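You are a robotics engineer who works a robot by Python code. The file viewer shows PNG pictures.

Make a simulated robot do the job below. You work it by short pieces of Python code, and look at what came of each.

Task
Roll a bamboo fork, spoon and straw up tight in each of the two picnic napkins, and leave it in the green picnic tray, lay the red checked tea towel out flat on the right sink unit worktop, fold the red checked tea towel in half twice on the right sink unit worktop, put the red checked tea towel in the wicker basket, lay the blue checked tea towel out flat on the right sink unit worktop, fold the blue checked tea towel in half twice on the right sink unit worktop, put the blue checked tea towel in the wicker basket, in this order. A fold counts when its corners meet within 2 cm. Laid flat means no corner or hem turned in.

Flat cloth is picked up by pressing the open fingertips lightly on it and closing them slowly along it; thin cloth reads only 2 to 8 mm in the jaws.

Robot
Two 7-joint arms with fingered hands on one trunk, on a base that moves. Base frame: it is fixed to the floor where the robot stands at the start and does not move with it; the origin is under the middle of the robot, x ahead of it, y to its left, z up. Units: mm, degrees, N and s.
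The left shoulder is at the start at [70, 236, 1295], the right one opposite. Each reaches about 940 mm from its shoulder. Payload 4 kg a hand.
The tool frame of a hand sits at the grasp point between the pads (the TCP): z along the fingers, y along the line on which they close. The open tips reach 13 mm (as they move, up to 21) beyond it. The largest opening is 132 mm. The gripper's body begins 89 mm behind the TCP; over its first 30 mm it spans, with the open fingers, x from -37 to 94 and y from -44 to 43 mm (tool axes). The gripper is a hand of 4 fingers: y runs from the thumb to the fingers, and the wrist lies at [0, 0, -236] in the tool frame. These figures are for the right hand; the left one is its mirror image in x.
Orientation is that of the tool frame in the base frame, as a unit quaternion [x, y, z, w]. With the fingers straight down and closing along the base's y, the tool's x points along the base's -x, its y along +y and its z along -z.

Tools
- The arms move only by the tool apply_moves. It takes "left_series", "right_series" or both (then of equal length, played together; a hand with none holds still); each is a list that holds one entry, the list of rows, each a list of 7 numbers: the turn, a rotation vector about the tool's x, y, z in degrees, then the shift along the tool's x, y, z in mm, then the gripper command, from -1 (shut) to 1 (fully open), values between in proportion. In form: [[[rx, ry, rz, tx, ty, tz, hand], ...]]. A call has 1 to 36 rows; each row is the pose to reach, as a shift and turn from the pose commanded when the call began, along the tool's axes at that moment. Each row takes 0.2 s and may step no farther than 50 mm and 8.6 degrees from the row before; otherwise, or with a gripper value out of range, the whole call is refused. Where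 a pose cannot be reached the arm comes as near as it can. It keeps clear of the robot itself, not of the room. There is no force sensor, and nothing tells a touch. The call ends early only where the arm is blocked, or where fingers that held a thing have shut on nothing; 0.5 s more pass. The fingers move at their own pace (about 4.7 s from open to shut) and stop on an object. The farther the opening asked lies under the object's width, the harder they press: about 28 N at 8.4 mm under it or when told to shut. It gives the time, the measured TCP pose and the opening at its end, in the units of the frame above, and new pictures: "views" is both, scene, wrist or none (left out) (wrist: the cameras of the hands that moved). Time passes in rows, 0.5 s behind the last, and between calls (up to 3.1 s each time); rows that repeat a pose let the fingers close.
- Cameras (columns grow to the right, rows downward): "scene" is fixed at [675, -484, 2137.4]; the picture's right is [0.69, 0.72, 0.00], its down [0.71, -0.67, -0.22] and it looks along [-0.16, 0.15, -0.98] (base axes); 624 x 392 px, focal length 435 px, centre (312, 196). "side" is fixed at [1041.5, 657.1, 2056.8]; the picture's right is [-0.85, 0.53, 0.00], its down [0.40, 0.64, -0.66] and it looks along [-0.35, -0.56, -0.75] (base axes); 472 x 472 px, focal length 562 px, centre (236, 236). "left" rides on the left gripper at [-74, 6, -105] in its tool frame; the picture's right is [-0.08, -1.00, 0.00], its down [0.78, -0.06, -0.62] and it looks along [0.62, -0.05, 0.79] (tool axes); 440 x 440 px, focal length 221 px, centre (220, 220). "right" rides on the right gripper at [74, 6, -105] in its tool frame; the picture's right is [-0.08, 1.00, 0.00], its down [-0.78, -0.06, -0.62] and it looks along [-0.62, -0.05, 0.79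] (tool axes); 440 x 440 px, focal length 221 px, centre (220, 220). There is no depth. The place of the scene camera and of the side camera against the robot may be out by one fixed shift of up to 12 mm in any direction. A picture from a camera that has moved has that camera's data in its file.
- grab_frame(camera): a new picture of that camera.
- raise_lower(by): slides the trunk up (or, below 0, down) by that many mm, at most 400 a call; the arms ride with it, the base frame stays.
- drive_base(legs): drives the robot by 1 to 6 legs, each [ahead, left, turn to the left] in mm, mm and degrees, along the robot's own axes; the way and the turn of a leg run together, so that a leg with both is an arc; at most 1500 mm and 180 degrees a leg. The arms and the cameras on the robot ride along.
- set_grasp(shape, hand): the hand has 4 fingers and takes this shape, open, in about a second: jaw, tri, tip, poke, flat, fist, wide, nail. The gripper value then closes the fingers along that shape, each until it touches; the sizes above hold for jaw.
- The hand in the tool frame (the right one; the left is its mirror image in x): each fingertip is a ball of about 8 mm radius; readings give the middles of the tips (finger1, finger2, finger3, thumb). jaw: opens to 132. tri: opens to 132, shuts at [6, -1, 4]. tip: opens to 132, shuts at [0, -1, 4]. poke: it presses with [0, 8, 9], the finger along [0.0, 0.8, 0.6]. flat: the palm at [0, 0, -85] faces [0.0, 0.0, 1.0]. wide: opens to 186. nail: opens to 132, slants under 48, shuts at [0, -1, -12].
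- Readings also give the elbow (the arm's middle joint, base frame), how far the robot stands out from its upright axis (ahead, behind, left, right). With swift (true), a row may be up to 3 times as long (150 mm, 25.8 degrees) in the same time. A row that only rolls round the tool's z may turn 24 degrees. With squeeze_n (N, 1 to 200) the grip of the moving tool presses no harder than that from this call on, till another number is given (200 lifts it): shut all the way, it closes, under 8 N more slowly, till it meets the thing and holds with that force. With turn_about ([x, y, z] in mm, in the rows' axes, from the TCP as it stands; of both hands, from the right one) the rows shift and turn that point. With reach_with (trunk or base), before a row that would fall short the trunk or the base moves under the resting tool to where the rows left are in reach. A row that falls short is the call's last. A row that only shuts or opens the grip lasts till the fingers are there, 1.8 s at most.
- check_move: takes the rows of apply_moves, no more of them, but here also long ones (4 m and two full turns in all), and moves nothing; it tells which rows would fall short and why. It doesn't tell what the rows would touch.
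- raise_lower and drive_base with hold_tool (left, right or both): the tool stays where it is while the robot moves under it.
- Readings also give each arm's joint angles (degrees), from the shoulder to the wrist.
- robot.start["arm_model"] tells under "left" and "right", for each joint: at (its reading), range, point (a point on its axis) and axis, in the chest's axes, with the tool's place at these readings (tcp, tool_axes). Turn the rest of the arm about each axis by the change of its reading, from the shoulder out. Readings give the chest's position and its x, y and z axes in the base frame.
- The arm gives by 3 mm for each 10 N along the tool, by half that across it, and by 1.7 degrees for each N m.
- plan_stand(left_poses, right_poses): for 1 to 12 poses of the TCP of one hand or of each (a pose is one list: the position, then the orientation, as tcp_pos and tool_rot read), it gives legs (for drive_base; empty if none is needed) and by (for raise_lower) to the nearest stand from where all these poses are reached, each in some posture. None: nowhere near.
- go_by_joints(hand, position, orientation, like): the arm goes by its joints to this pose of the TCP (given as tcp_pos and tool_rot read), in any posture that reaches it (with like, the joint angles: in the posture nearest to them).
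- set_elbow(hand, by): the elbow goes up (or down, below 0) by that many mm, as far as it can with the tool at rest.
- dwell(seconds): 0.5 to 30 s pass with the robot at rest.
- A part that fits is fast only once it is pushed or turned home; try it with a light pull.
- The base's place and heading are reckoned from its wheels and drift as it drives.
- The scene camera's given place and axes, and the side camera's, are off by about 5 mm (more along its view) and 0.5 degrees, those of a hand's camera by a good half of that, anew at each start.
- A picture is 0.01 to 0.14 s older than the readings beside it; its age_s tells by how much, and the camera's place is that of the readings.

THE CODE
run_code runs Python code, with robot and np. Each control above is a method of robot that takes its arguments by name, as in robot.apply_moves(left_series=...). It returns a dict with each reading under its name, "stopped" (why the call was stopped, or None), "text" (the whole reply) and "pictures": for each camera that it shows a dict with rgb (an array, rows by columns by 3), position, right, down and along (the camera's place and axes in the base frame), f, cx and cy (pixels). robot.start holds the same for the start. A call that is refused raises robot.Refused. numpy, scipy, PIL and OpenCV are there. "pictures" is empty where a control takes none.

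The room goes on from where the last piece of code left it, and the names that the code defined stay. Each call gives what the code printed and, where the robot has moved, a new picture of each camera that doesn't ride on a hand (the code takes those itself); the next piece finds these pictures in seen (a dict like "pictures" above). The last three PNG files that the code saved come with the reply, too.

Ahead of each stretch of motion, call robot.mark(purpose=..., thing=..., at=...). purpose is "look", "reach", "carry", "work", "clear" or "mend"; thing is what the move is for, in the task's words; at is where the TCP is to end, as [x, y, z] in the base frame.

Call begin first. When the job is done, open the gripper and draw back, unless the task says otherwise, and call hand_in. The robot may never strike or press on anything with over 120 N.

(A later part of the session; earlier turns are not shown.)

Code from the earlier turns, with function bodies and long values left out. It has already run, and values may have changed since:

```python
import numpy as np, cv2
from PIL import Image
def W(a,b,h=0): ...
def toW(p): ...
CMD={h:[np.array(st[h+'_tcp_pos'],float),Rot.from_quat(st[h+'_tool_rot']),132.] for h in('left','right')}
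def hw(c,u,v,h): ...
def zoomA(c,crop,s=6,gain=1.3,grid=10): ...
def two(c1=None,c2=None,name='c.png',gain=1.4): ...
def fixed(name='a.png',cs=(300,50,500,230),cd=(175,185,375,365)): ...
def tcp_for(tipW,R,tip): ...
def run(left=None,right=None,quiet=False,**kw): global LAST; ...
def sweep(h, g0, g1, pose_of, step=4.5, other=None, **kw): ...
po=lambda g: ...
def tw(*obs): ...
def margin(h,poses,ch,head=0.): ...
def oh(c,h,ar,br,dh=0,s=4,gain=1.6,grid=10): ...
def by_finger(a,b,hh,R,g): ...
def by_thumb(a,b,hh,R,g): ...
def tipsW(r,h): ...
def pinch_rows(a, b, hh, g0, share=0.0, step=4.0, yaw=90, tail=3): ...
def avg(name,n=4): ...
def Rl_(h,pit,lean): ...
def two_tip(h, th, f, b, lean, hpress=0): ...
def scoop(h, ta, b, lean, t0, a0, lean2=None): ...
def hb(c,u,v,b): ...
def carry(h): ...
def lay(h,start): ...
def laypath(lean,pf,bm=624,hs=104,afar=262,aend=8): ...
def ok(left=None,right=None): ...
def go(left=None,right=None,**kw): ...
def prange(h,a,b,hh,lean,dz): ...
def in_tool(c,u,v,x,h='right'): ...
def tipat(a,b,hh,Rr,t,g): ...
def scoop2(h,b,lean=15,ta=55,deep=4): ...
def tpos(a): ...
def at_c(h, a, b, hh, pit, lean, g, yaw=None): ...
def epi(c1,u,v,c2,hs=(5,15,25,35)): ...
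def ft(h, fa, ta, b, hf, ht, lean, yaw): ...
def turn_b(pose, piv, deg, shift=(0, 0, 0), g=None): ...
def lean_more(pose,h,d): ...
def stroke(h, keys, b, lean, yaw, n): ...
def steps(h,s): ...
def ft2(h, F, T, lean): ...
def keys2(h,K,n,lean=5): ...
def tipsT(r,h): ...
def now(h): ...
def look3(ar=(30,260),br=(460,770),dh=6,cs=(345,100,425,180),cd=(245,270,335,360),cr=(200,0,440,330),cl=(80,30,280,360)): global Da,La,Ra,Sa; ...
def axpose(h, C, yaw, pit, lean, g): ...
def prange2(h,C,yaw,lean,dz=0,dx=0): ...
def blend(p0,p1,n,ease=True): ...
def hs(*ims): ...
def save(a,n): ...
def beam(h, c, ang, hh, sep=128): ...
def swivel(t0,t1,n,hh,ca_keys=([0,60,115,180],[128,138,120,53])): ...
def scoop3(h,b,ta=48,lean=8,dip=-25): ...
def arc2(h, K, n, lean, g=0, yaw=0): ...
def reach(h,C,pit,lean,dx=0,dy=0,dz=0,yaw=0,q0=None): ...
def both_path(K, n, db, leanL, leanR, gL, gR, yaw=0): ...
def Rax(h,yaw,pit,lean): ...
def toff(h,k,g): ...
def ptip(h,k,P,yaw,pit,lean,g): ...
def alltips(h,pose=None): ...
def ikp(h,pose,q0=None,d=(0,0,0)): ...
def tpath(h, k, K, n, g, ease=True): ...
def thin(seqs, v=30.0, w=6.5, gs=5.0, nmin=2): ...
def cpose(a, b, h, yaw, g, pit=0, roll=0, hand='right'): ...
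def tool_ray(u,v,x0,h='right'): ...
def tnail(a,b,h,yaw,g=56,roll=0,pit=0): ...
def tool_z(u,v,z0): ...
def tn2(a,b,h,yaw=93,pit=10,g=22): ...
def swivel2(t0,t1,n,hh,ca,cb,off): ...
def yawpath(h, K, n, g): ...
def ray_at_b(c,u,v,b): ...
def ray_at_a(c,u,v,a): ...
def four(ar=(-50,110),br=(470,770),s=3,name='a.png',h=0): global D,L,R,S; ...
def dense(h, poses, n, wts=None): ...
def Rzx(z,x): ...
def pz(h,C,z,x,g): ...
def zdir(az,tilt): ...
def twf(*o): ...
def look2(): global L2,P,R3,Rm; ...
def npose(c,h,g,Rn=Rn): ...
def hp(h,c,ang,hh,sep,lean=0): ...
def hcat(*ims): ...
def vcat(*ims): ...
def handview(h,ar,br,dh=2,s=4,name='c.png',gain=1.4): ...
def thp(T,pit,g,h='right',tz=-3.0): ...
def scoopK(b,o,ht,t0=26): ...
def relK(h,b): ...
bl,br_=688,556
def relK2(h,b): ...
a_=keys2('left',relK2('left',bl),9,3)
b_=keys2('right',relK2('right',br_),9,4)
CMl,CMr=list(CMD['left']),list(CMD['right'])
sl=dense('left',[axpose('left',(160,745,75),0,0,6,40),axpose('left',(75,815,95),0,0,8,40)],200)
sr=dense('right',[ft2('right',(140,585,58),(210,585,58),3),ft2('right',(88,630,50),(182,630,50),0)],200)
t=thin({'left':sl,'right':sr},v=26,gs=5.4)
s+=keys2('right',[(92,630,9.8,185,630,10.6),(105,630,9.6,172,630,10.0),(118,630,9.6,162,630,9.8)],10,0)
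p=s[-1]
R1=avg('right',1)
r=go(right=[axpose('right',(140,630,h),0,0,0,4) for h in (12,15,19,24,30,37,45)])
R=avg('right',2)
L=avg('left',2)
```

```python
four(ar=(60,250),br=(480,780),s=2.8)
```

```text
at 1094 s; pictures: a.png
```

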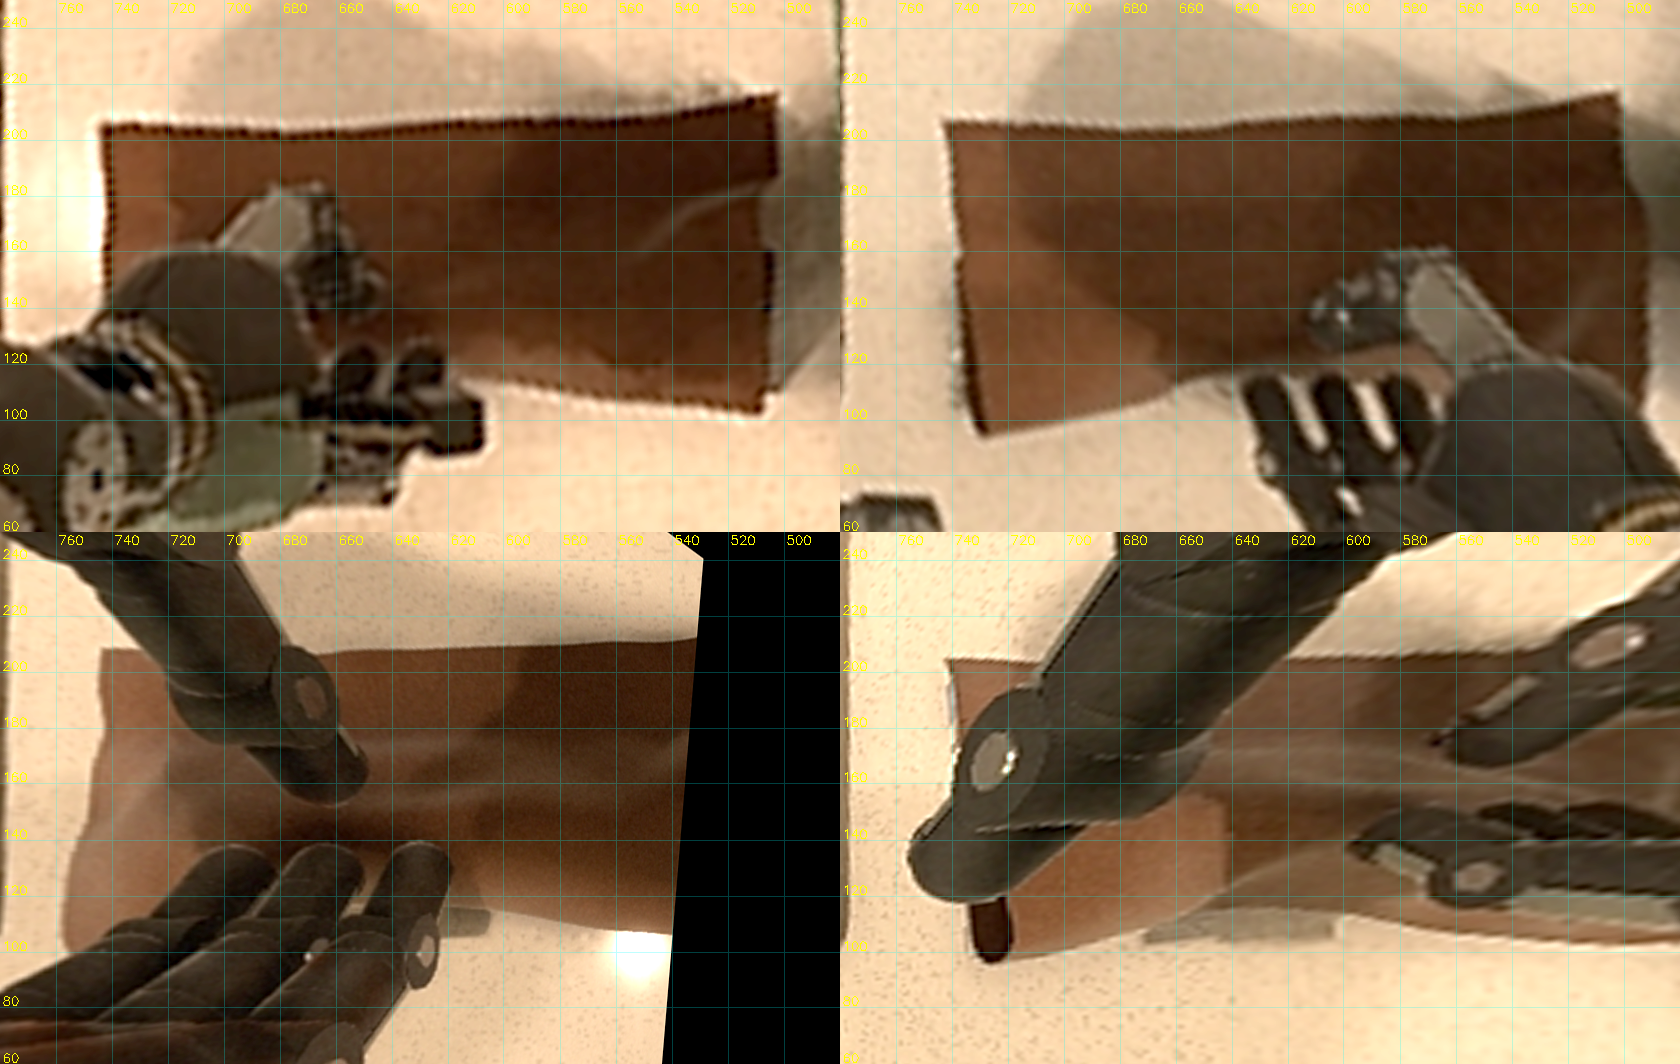

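```python
robot.mark(purpose='mend',thing='brown napkin roll',at=W(140,630,7).tolist())
K=[now('right'),(100,630,44,168,630,42),(92,630,20,180,630,16),(92,630,12,180,630,6.2),(93,630,12,187,630,6.2),(94,630,12,195,630,6.2),(95,630,14,195,630,14),(96,630,15,178,630,23),(100,630,11,168,630,15),(103,630,6.3,167,630,6.6)]
s=keys2('right',K,27,0)
print(np.round(np.diff([p[2] for p in s]),1))
r=go(right=s,squeeze_n=8)
print(tipsT(r,'right'))
four(ar=(60,250),br=(480,780),s=2.8); R,L=two()
```

```text
[15.8 11.5  9.2  7.7  3.2  0.   0.   0.   1.1  2.4  2.5  2.8  3.   1.2
 -0.4 -0.4 -0.4 -3.7 -7.4 -6.5 -5.4 -5.4 -3.5 -1.7 -1.4 -1. ]
right W [135.  630.5  16.2] err [1.  0.5 1.7] rot err [ 0.5 -0.1 -0.1] gap 45.3 jaw
   tips [[22.8, 31.0, 5.4], [-0.1, 31.1, 5.0], [-22.9, 30.8, 5.1], [0.0, -32.4, 3.0]] tip h [10.8 11.2 11.2 13.2]
   q [101.8, -3.0, -117.8, 79.9, -63.5, 16.3, -0.3] elbow [411.0, -190.2, 1350.0]
t 1099.6 chest [4.6, 1.8, 1293.6] stopped None
[[104.  607.7   7.3]
 [103.9 630.6   7.7]
 [104.2 653.4   7.7]
 [167.4 630.5   9.7]]
at 1100 s; pictures: scene, side, a.png, c.png
```

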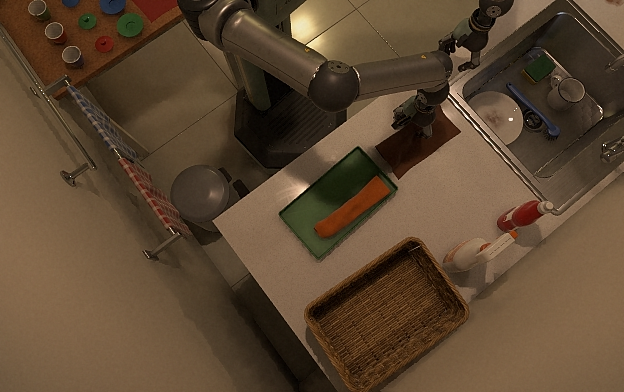

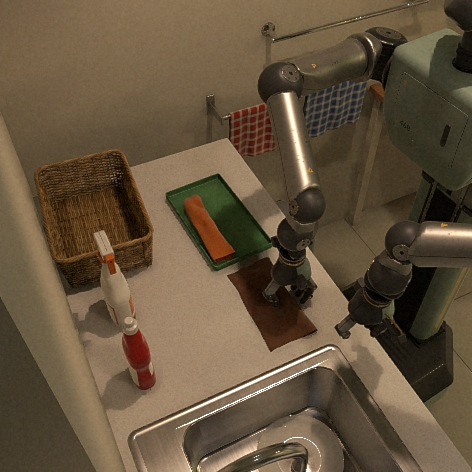

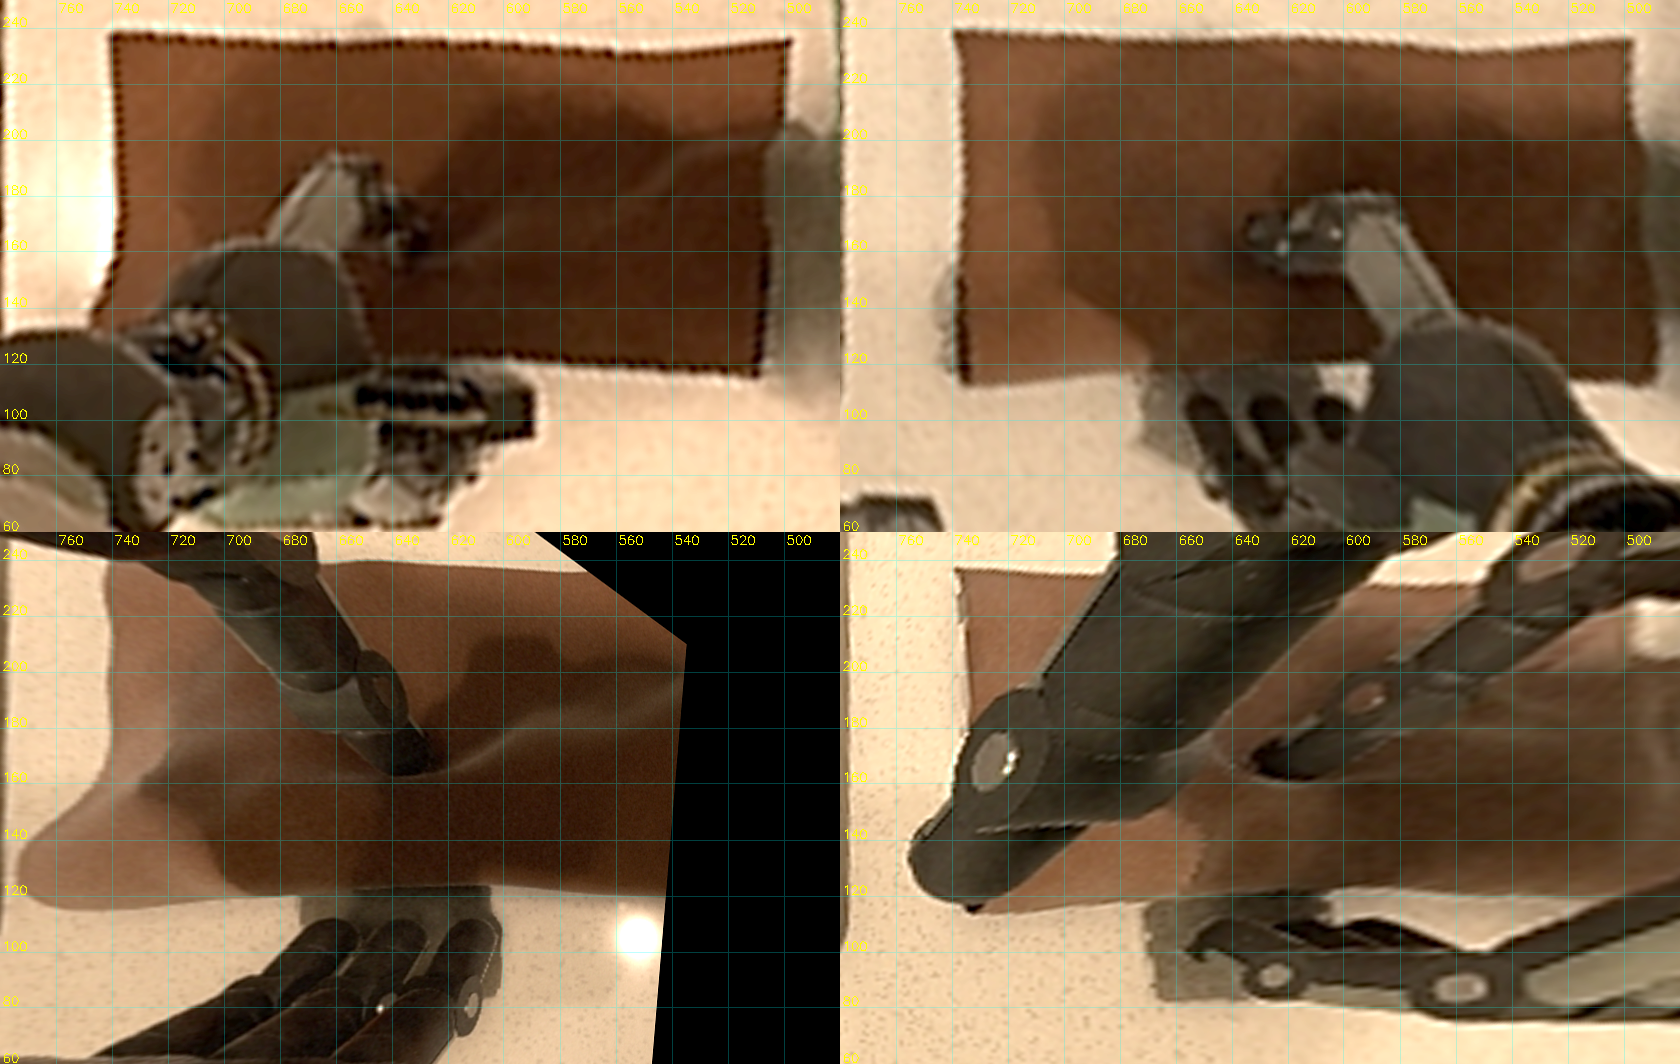

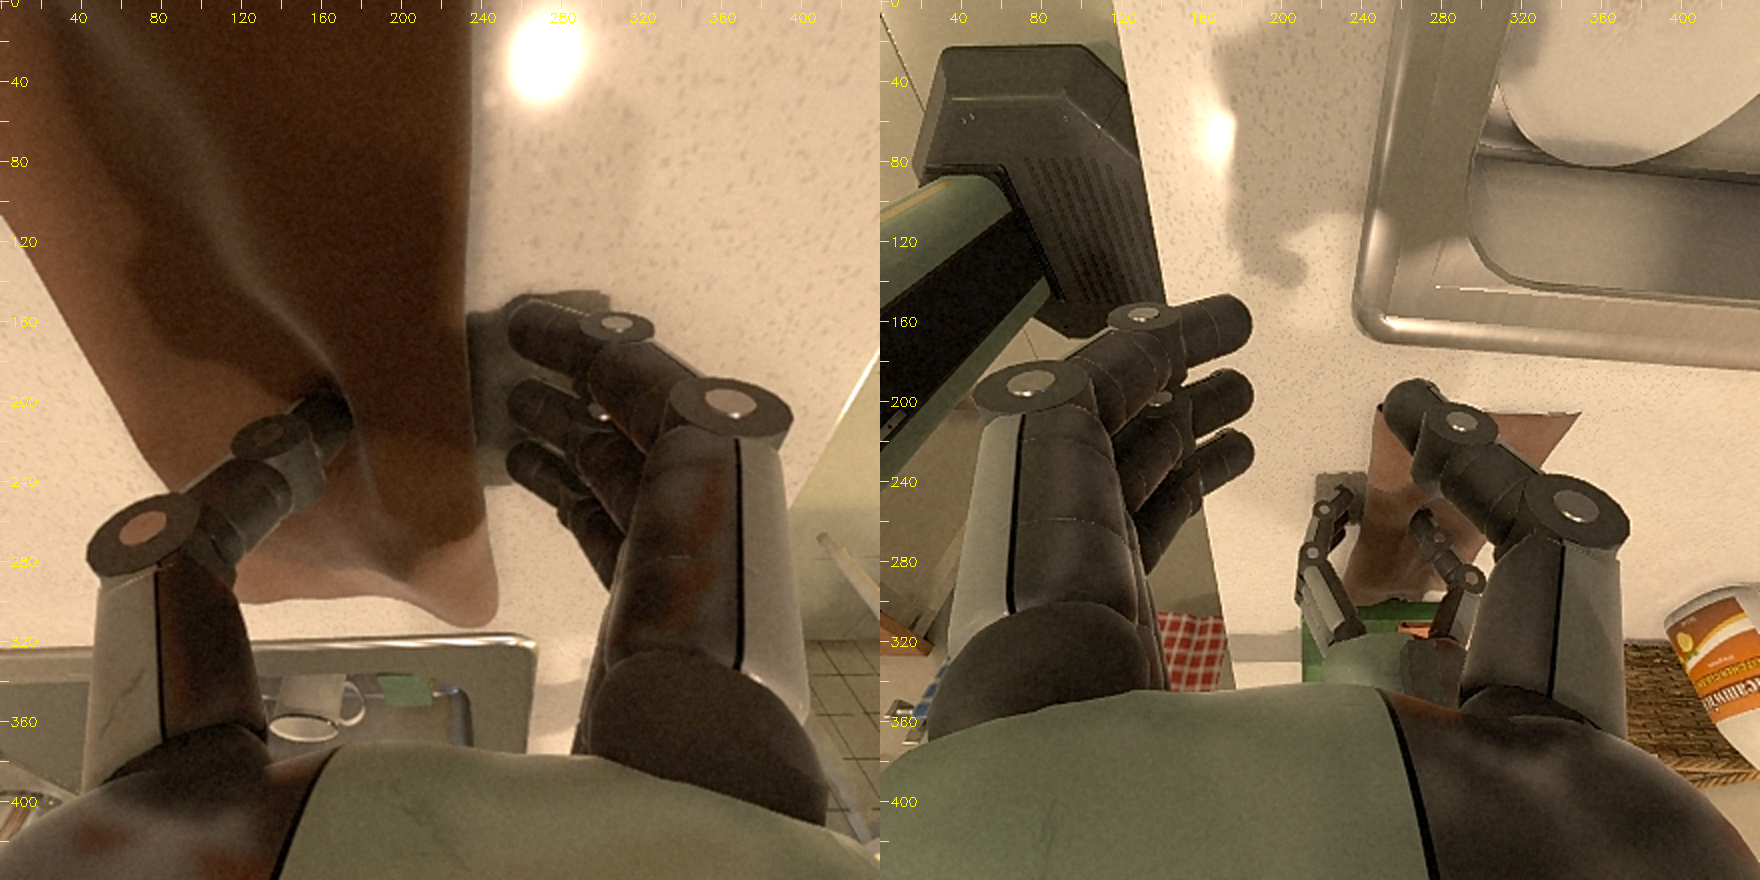

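```python
S=avg('scene',10); D=avg('side',10); L=avg('left',4)
Image.fromarray(hcat(zoomA(D,(265,310,335,360),11,2.0,10),zoomA(S,(365,130,415,180),11,2.2,10),zoomA(L,(235,185,355,255),6,1.5,20))).save('a.png')
```

```text
at 1100 s; pictures: none, as the robot has not moved
```

View a.png

```text
The path a.png is not an absolute path, it should start with `/`. Maybe you meant /a.png?
```

```python
import os; print(os.getcwd())
Image.fromarray(hcat(zoomA(D,(265,310,335,360),11,2.0,10),zoomA(S,(365,130,415,180),11,2.2,10),zoomA(L,(235,185,355,255),6,1.5,20))).save('b.png')
```

```text
/workdir/runs/start0
at 1100 s; pictures: none, as the robot has not moved
```

```python
Image.fromarray(hcat(zoomA(D,(265,310,335,360),9,2.0,10),zoomA(S,(365,130,415,180),9,2.2,10),zoomA(L,(235,185,355,255),6,1.5,20))).save('b.png')
```

```text
at 1100 s; pictures: b.png
```

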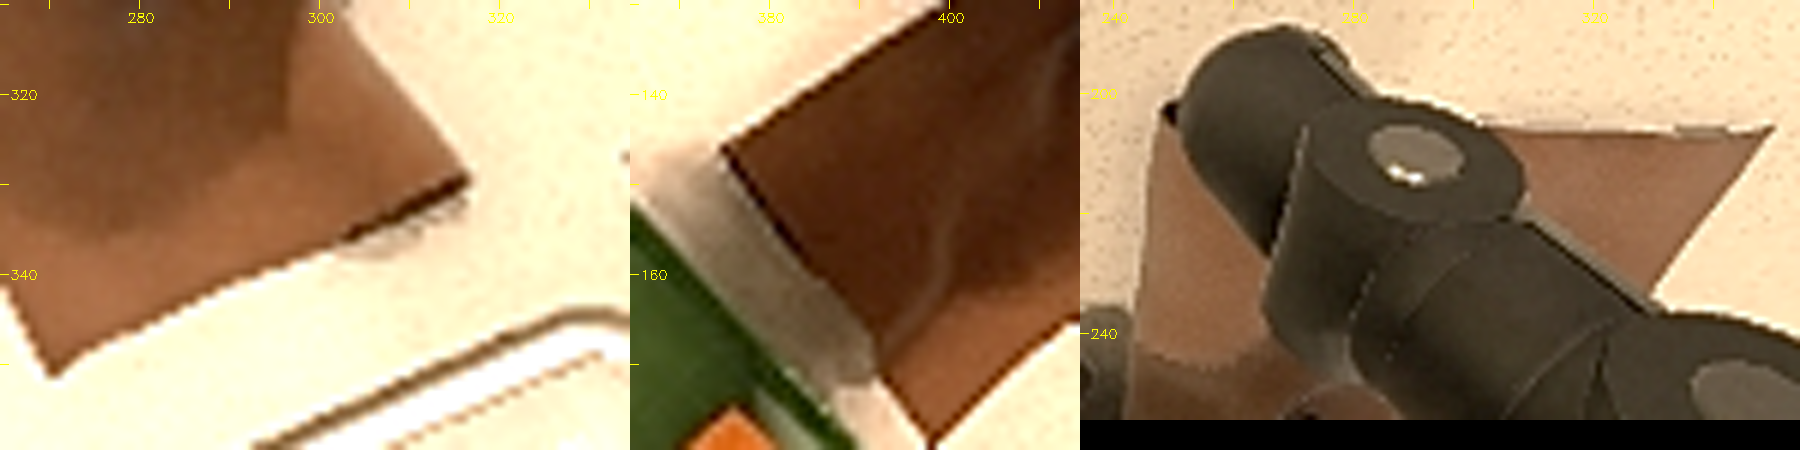

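```python
s=keys2('right',[now('right'),(112,630,5.6,166,630,6.0),(120,630,5.4,164,630,5.8)],6,0)
p=s[-1]; s+=[(p[0],p[1],g) for g in (20,14,8,8)]
r=go(right=s,squeeze_n=9)
print(tipsT(r,'right'))
R=avg('right',2); L=avg('left',2)
Image.fromarray(hcat(zoomA(R,(0,0,440,440),2,1.5,20),zoomA(L,(180,160,340,340),5,1.5,20))).save('c.png')
```

```text
right W [141.3 630.4  16.2] err [0.3 0.4 2.6] rot err [ 0.  -0.2 -0.1] gap 32.3 jaw
   tips [[22.8, 23.2, 4.4], [-0.8, 23.8, 4.4], [-22.7, 23.9, 4.6], [-0.3, -23.7, 1.7]] tip h [12.  12.1 12.  14.2]
   q [101.5, -3.4, -118.3, 77.7, -63.6, 17.8, -1.9] elbow [410.9, -187.2, 1348.1]
t 1102.0 chest [4.2, 1.8, 1293.4] stopped None
[[118.1 607.6   8.5]
 [117.5 631.2   8.6]
 [117.4 653.1   8.5]
 [165.  630.8  10.7]]
at 1102 s; pictures: scene, side, c.png
```

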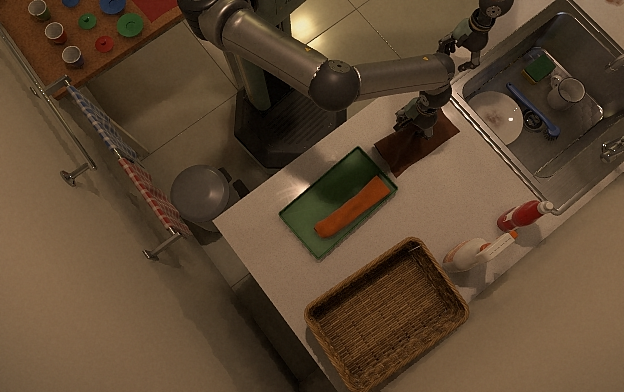

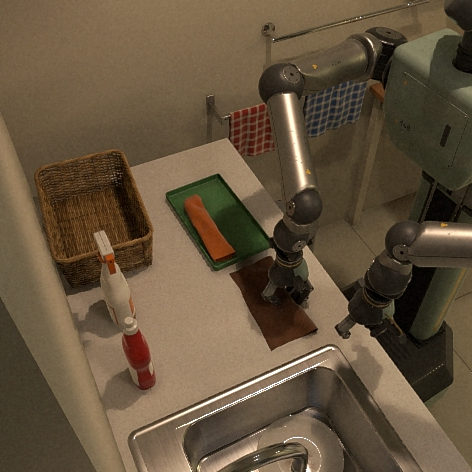

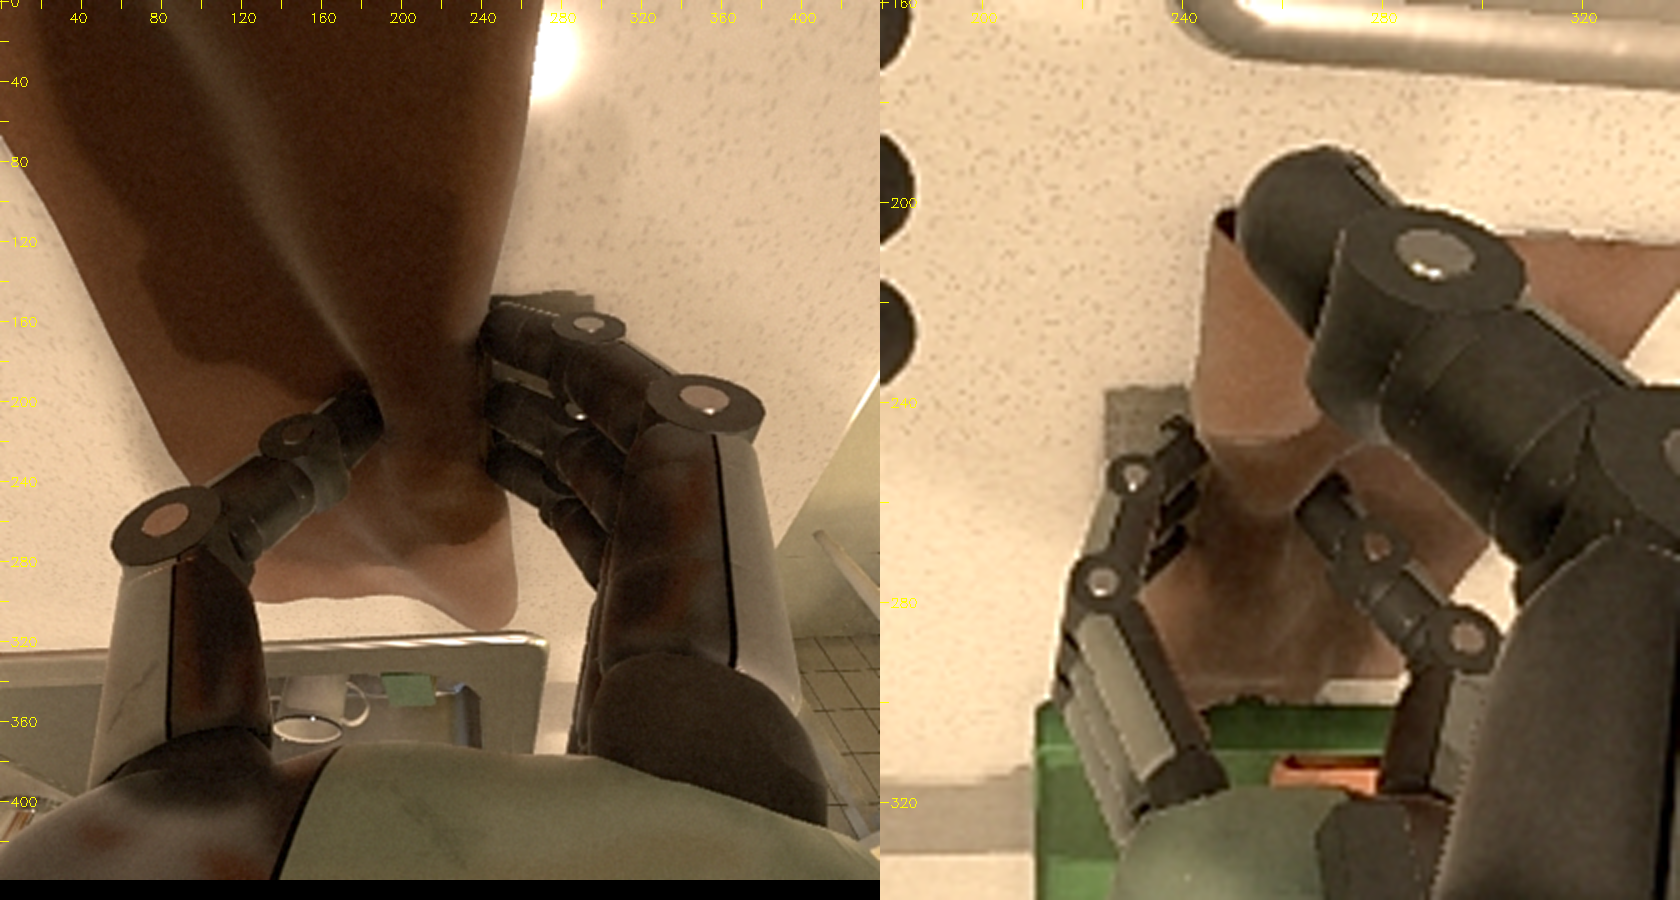

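```python
robot.mark(purpose='carry',thing='brown napkin roll',at=W(155,335,29).tolist())
r=go(right=[axpose('right',(142,630,h),0,0,0,8) for h in (8,10.5,13,16,19,22)])
print(tipsT(r,'right'))
R=avg('right',2); L=avg('left',2)
Image.fromarray(hcat(zoomA(R,(0,0,440,440),2,1.5,20),zoomA(L,(180,160,340,340),5,1.5,20))).save('c.png')
```

```text
right W [141.2 630.   30.2] err [0.2 0.  0.2] rot err [-0.  -0.2 -0.1] gap 11.4 jaw
   tips [[23.4, 10.5, 4.3], [-0.2, 12.0, 3.9], [-23.0, 11.8, 4.3], [-0.4, -9.3, 0.8]] tip h [25.8 26.3 26.  29.4]
   q [103.1, -2.7, -117.2, 79.5, -64.4, 17.6, -1.1] elbow [409.9, -191.1, 1358.0]
t 1104.4 chest [4.7, 1.8, 1293.5] stopped None
[[130.7 606.6  22.3]
 [129.2 630.2  22.8]
 [129.4 653.   22.5]
 [150.5 630.4  25.9]]
at 1105 s; pictures: scene, side, c.png
```

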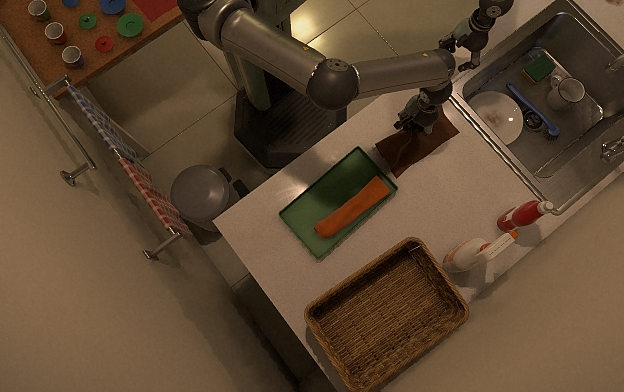

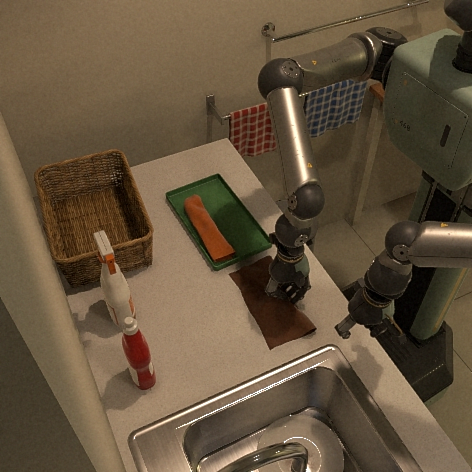

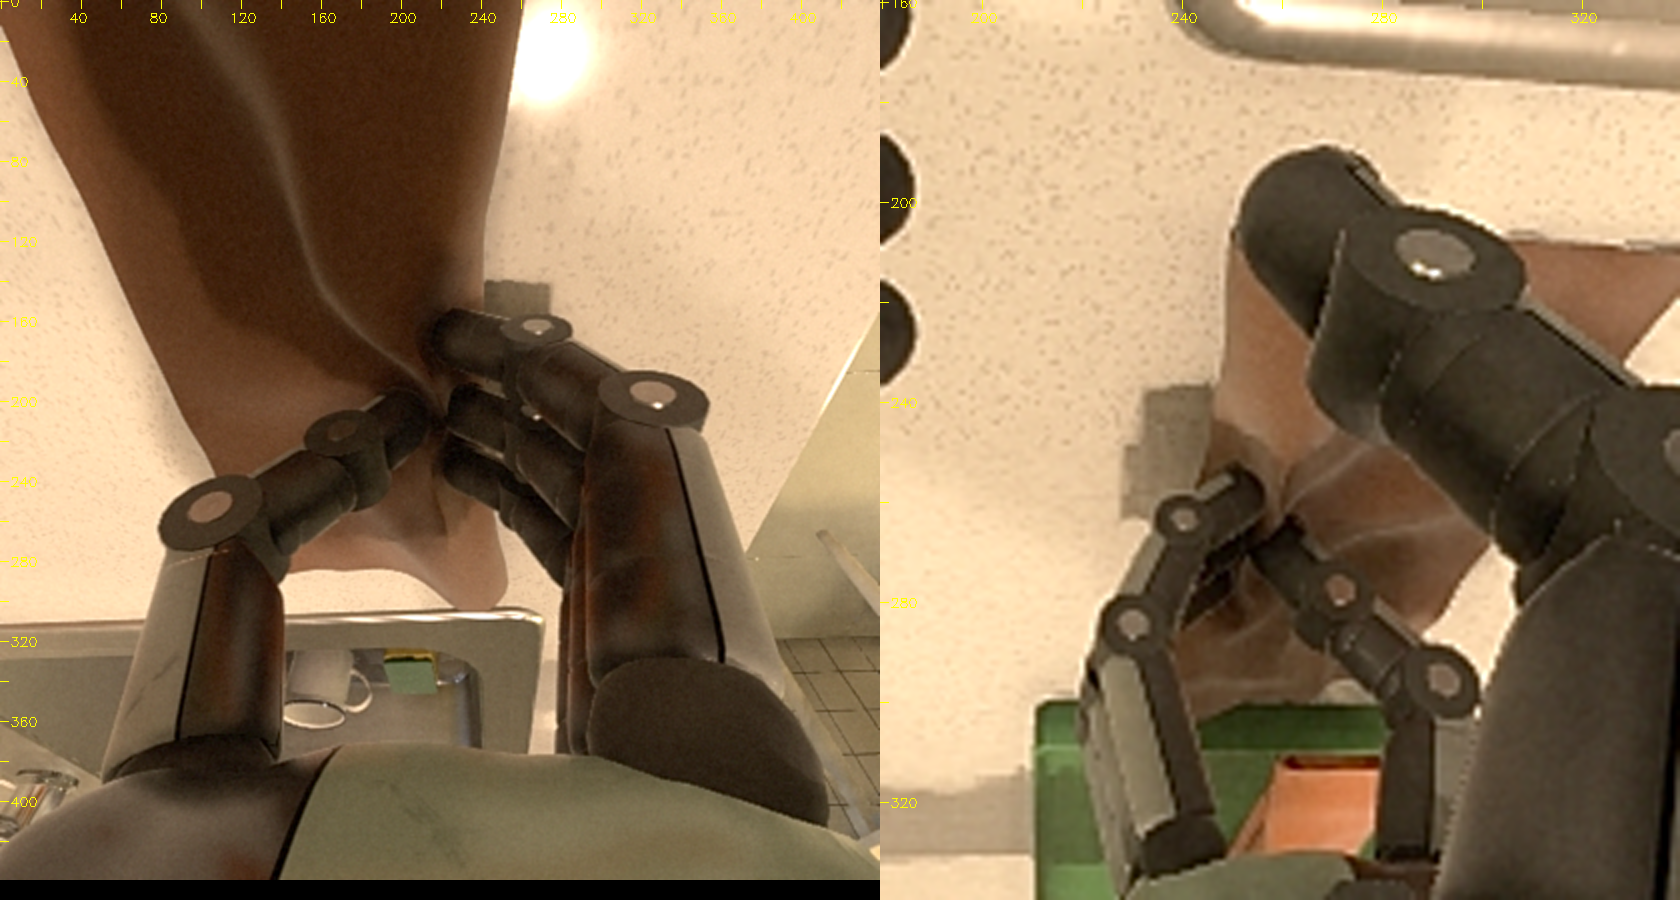

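```python
s=[axpose('right',(141,630,21),0,0,0,0)]*2
r=go(right=s,squeeze_n=9)
print(tipsT(r,'right'))
r=go(right=[axpose('right',(141,630,h),0,0,0,0) for h in (24,28,33,38,43)])
print(tipsT(r,'right'))
R=avg('right',2); L=avg('left',2)
Image.fromarray(hcat(zoomA(R,(0,0,440,440),2,1.5,20),zoomA(L,(180,160,340,340),5,1.5,20))).save('c.png')
S,D=fixed(cs=(350,60,490,200),cd=(220,230,360,370))
```

```text
right W [140.9 629.5  29.7] err [ 0.9 -0.5  0.7] rot err [-0.  -0.2 -0.1] gap 4.8 jaw
   tips [[22.9, 8.0, 4.4], [-0.7, 9.4, 5.1], [-23.3, 7.5, 4.9], [0.1, -9.0, 2.5]] tip h [25.2 24.6 24.9 27.2]
   q [103.0, -2.6, -117.2, 79.7, -64.4, 17.5, -1.1] elbow [410.2, -191.9, 1358.0]
t 1107.4 chest [4.5, 1.8, 1293.5] stopped None
[[133.  606.6  21.7]
 [131.5 630.2  21.1]
 [133.4 652.8  21.4]
 [149.9 629.4  23.7]]
right W [140.5 629.   50.9] err [ 0.5 -1.  -0.1] rot err [-0.  -0.3 -0.1] gap 3.7 jaw
   tips [[23.3, 5.7, 3.2], [0.0, 9.6, 4.8], [-22.8, 6.4, 4.4], [-0.3, -8.0, 1.8]] tip h [47.6 46.1 46.6 49.1]
   q [105.0, -2.0, -115.8, 80.7, -65.9, 18.8, -0.9] elbow [408.0, -195.2, 1370.1]
t 1109.0 chest [4.7, 1.7, 1293.5] stopped None
[[134.8 605.8  44.1]
 [130.9 629.1  42.6]
 [134.1 651.9  43.1]
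 [148.5 629.4  45.6]]
at 1109 s; pictures: scene, side, c.png, a.png
```

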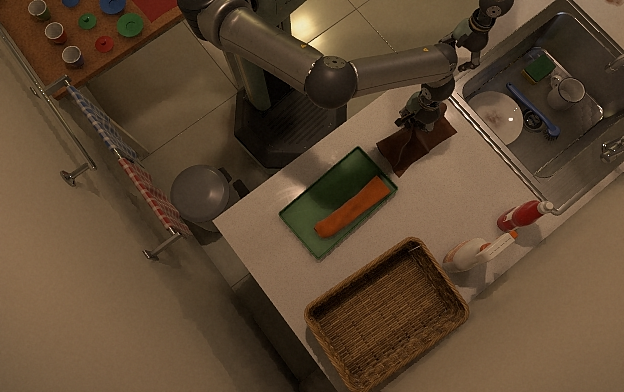

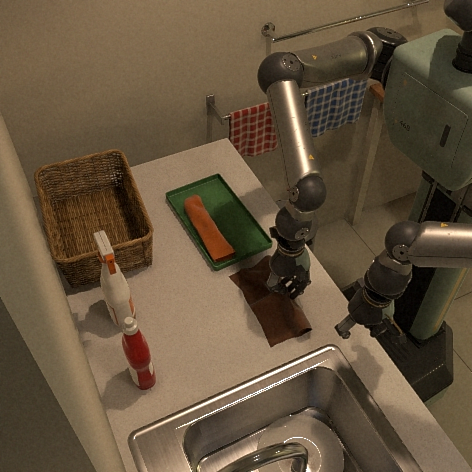

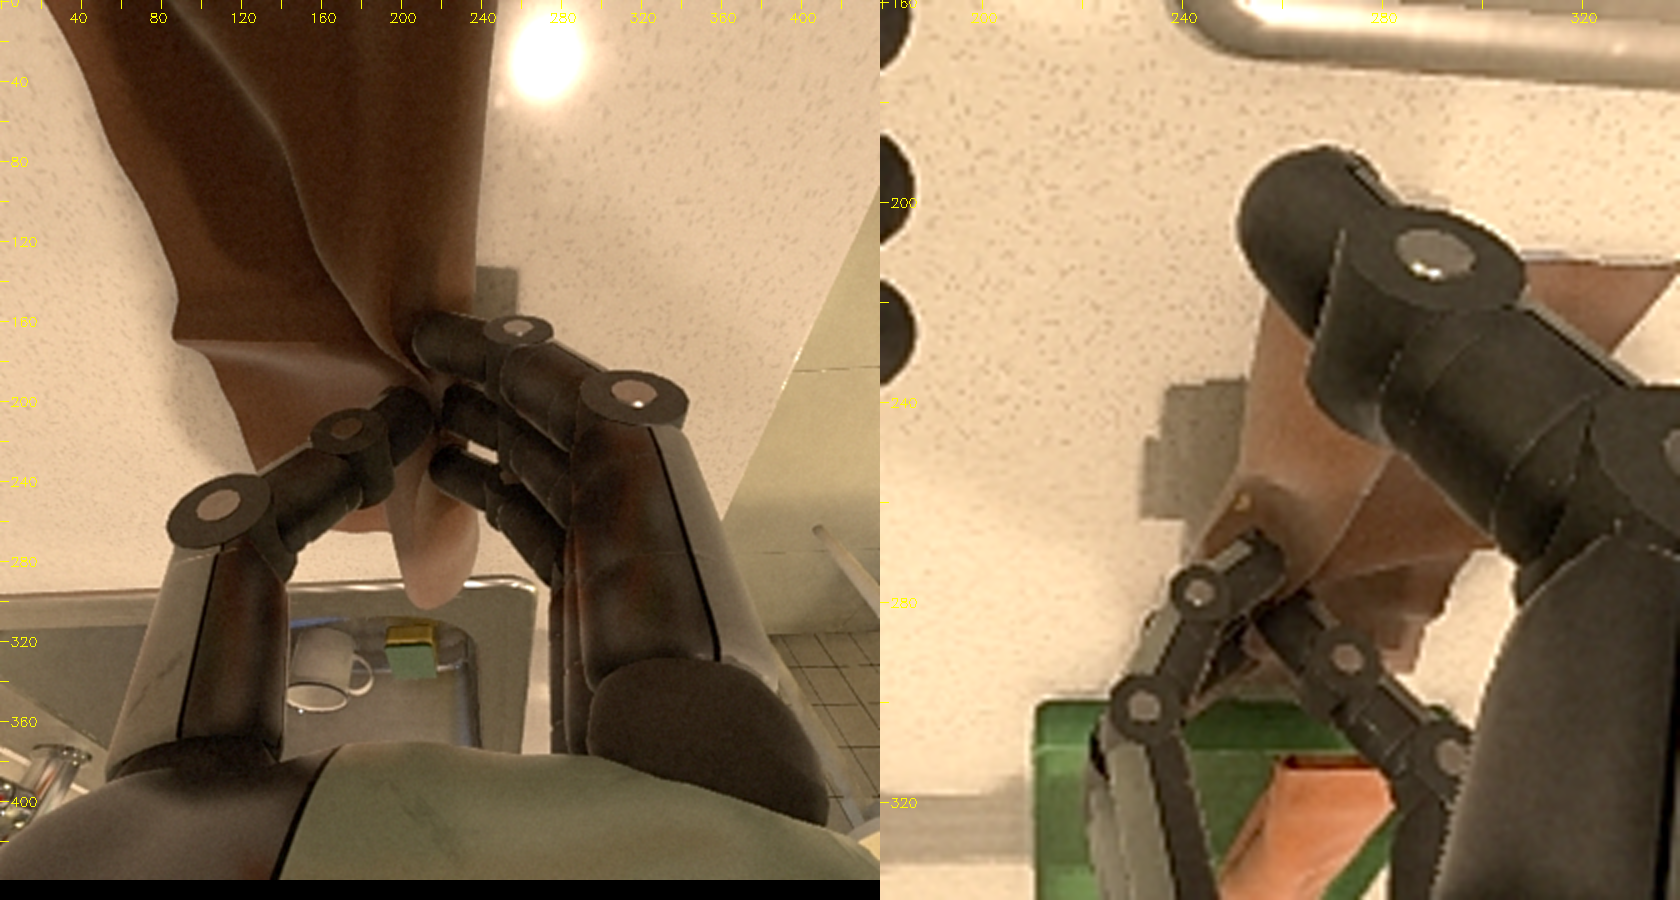

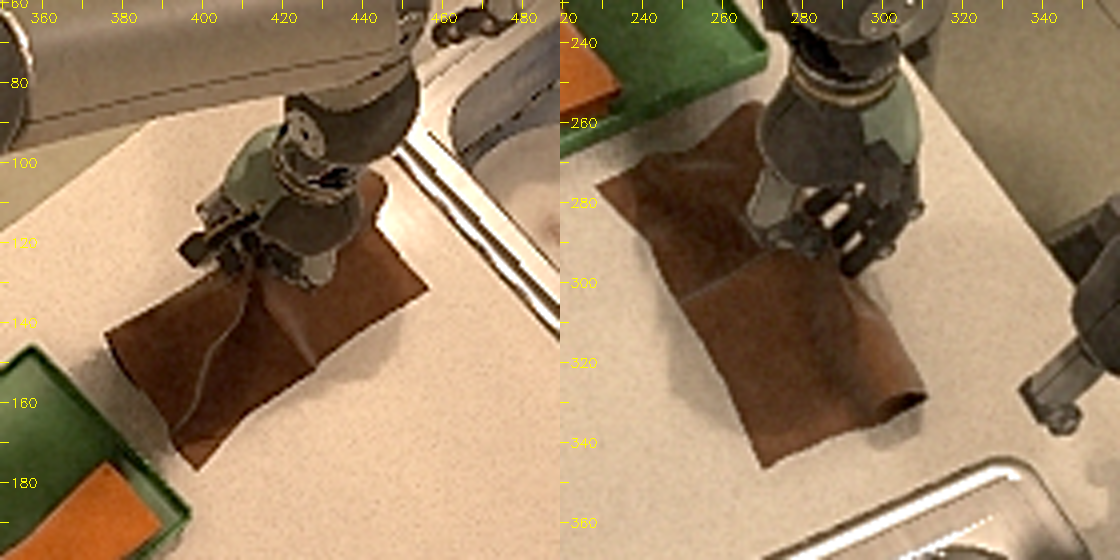

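```python
robot.mark(purpose='look',thing='brown napkin roll',at=W(150,800,55).tolist())
pl=axpose('left',(155,795,52),0,0,48,110)
print(ikp('left',pl))
r=go(**thin({'left':dense('left',[pl],200)},v=24,w=7,gs=7))
L=avg('left',4); print(toW(L['position']))
Image.fromarray(hcat(zoomA(L,(0,0,440,440),2,1.5,20),zoomA(L,(150,100,310,260),5,1.9,20))).save('c.png')
```

```text
(0.0, 28, array([ 83.,  53., -98.,  79., -56.,  43., -62.]))
left W [154.4 797.2  52.6] err [ 0.4 -1.2 -0.4] rot err [-0.2 -0.3  0.1] gap 109.3 jaw
   tips [[-23.4, 62.9, 5.0], [-0.2, 63.7, 5.8], [22.3, 62.8, 5.8], [-0.3, -64.7, 4.0]] tip h [32.  48.7 65.3 49.6]
   q [96.2, 53.0, -119.3, 83.6, -38.4, 47.6, -51.4] elbow [301.1, 495.9, 1303.3]
t 1112.5 chest [5.1, 2.0, 1293.5] stopped None
[149.47512932 925.0298945   67.4       ]
at 1113 s; pictures: scene, side, c.png
```

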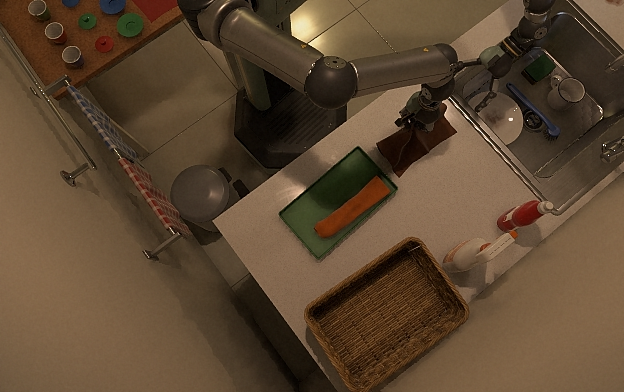

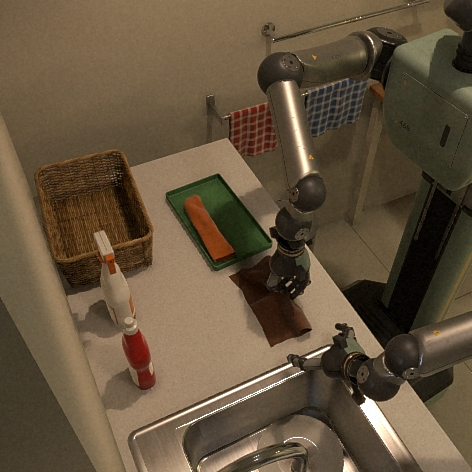

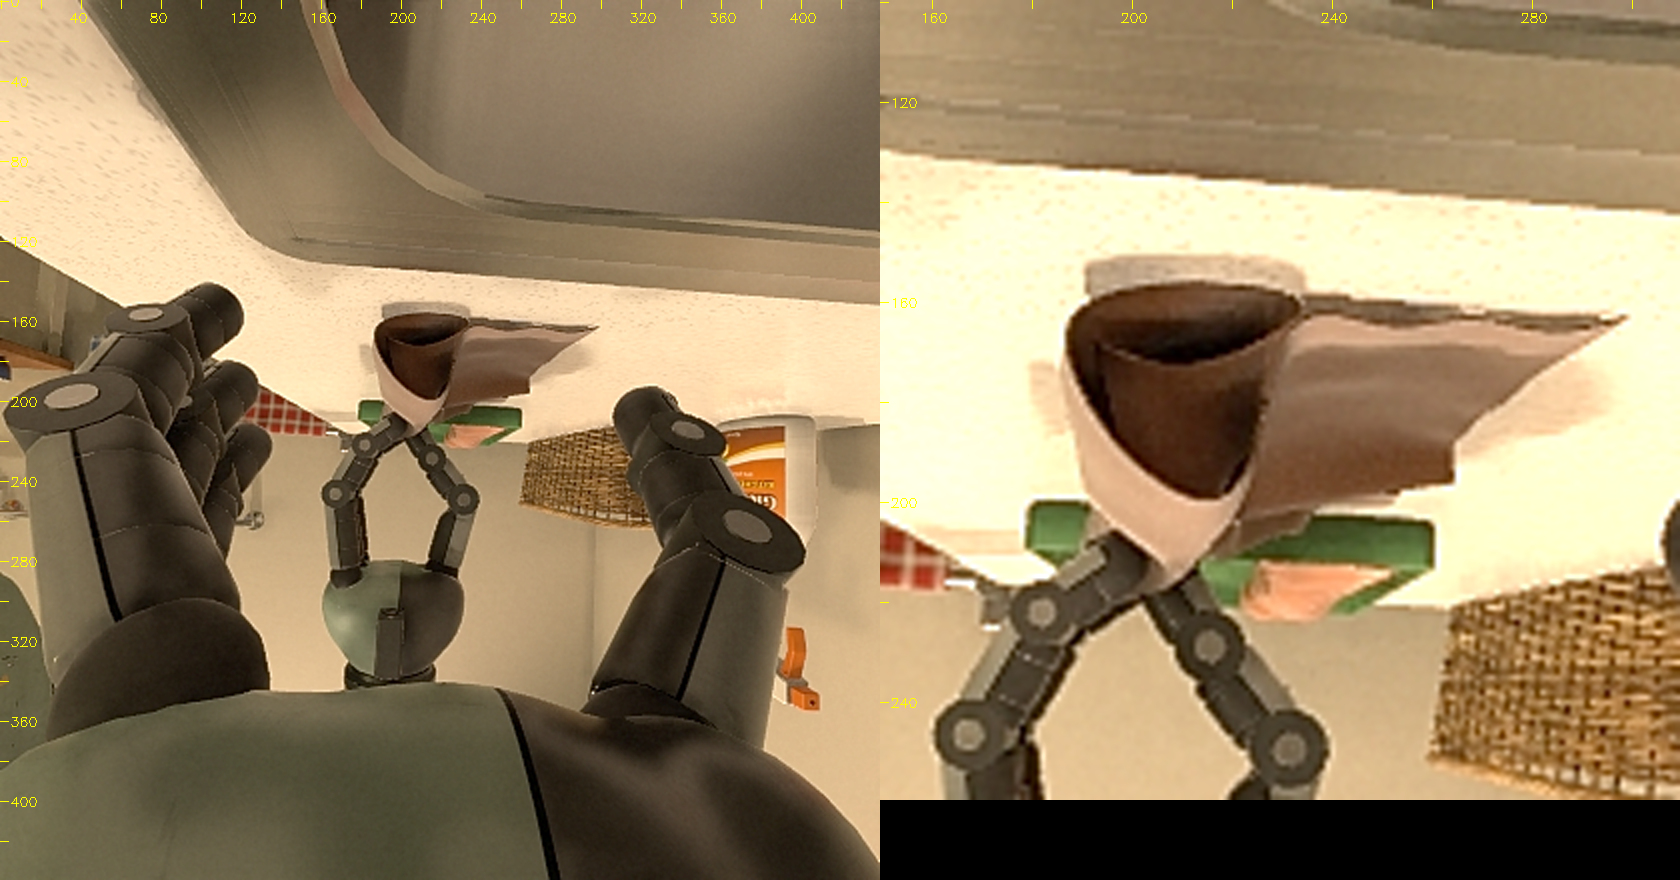

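```python
robot.mark(purpose='mend',thing='brown napkin roll',at=W(152,630,24).tolist())
s=arc2('right',[(141,630,43,0),(148,630,34,4),(152,630,25,8)],5,0)
CM=list(CMD['right']); CMD['right']=list(s[-1]); n=now('right'); CMD['right']=CM
s+=keys2('right',[n,(n[0]-2,630,25,n[3]+9,630,21),(n[0]-8,630,29,n[3]+20,630,21),(n[0]-22,630,34,n[3]+24,630,30)],9,0)
r=go(right=s)
L=avg('left',4); R=avg('right',2)
Image.fromarray(hcat(zoomA(R,(0,0,440,440),2,1.5,20),zoomA(L,(150,100,310,260),5,1.9,20))).save('c.png')
four(ar=(60,260),br=(480,780),s=2.8)
```

```text
right W [153.1 629.2  39.5] err [ 0.8 -0.8 -0.6] rot err [-0.1 -0.1 -0.2] gap 44.0 jaw
   tips [[23.0, 29.4, 4.4], [-0.1, 29.9, 5.1], [-22.8, 30.3, 5.4], [0.0, -31.1, 2.9]] tip h [37.4 36.8 36.6 34.1]
   q [102.7, -4.5, -117.9, 71.5, -66.6, 25.4, -7.3] elbow [409.2, -181.0, 1354.9]
t 1115.8 chest [4.8, 1.9, 1293.5] stopped None
at 1116 s; pictures: scene, side, c.png, a.png
```

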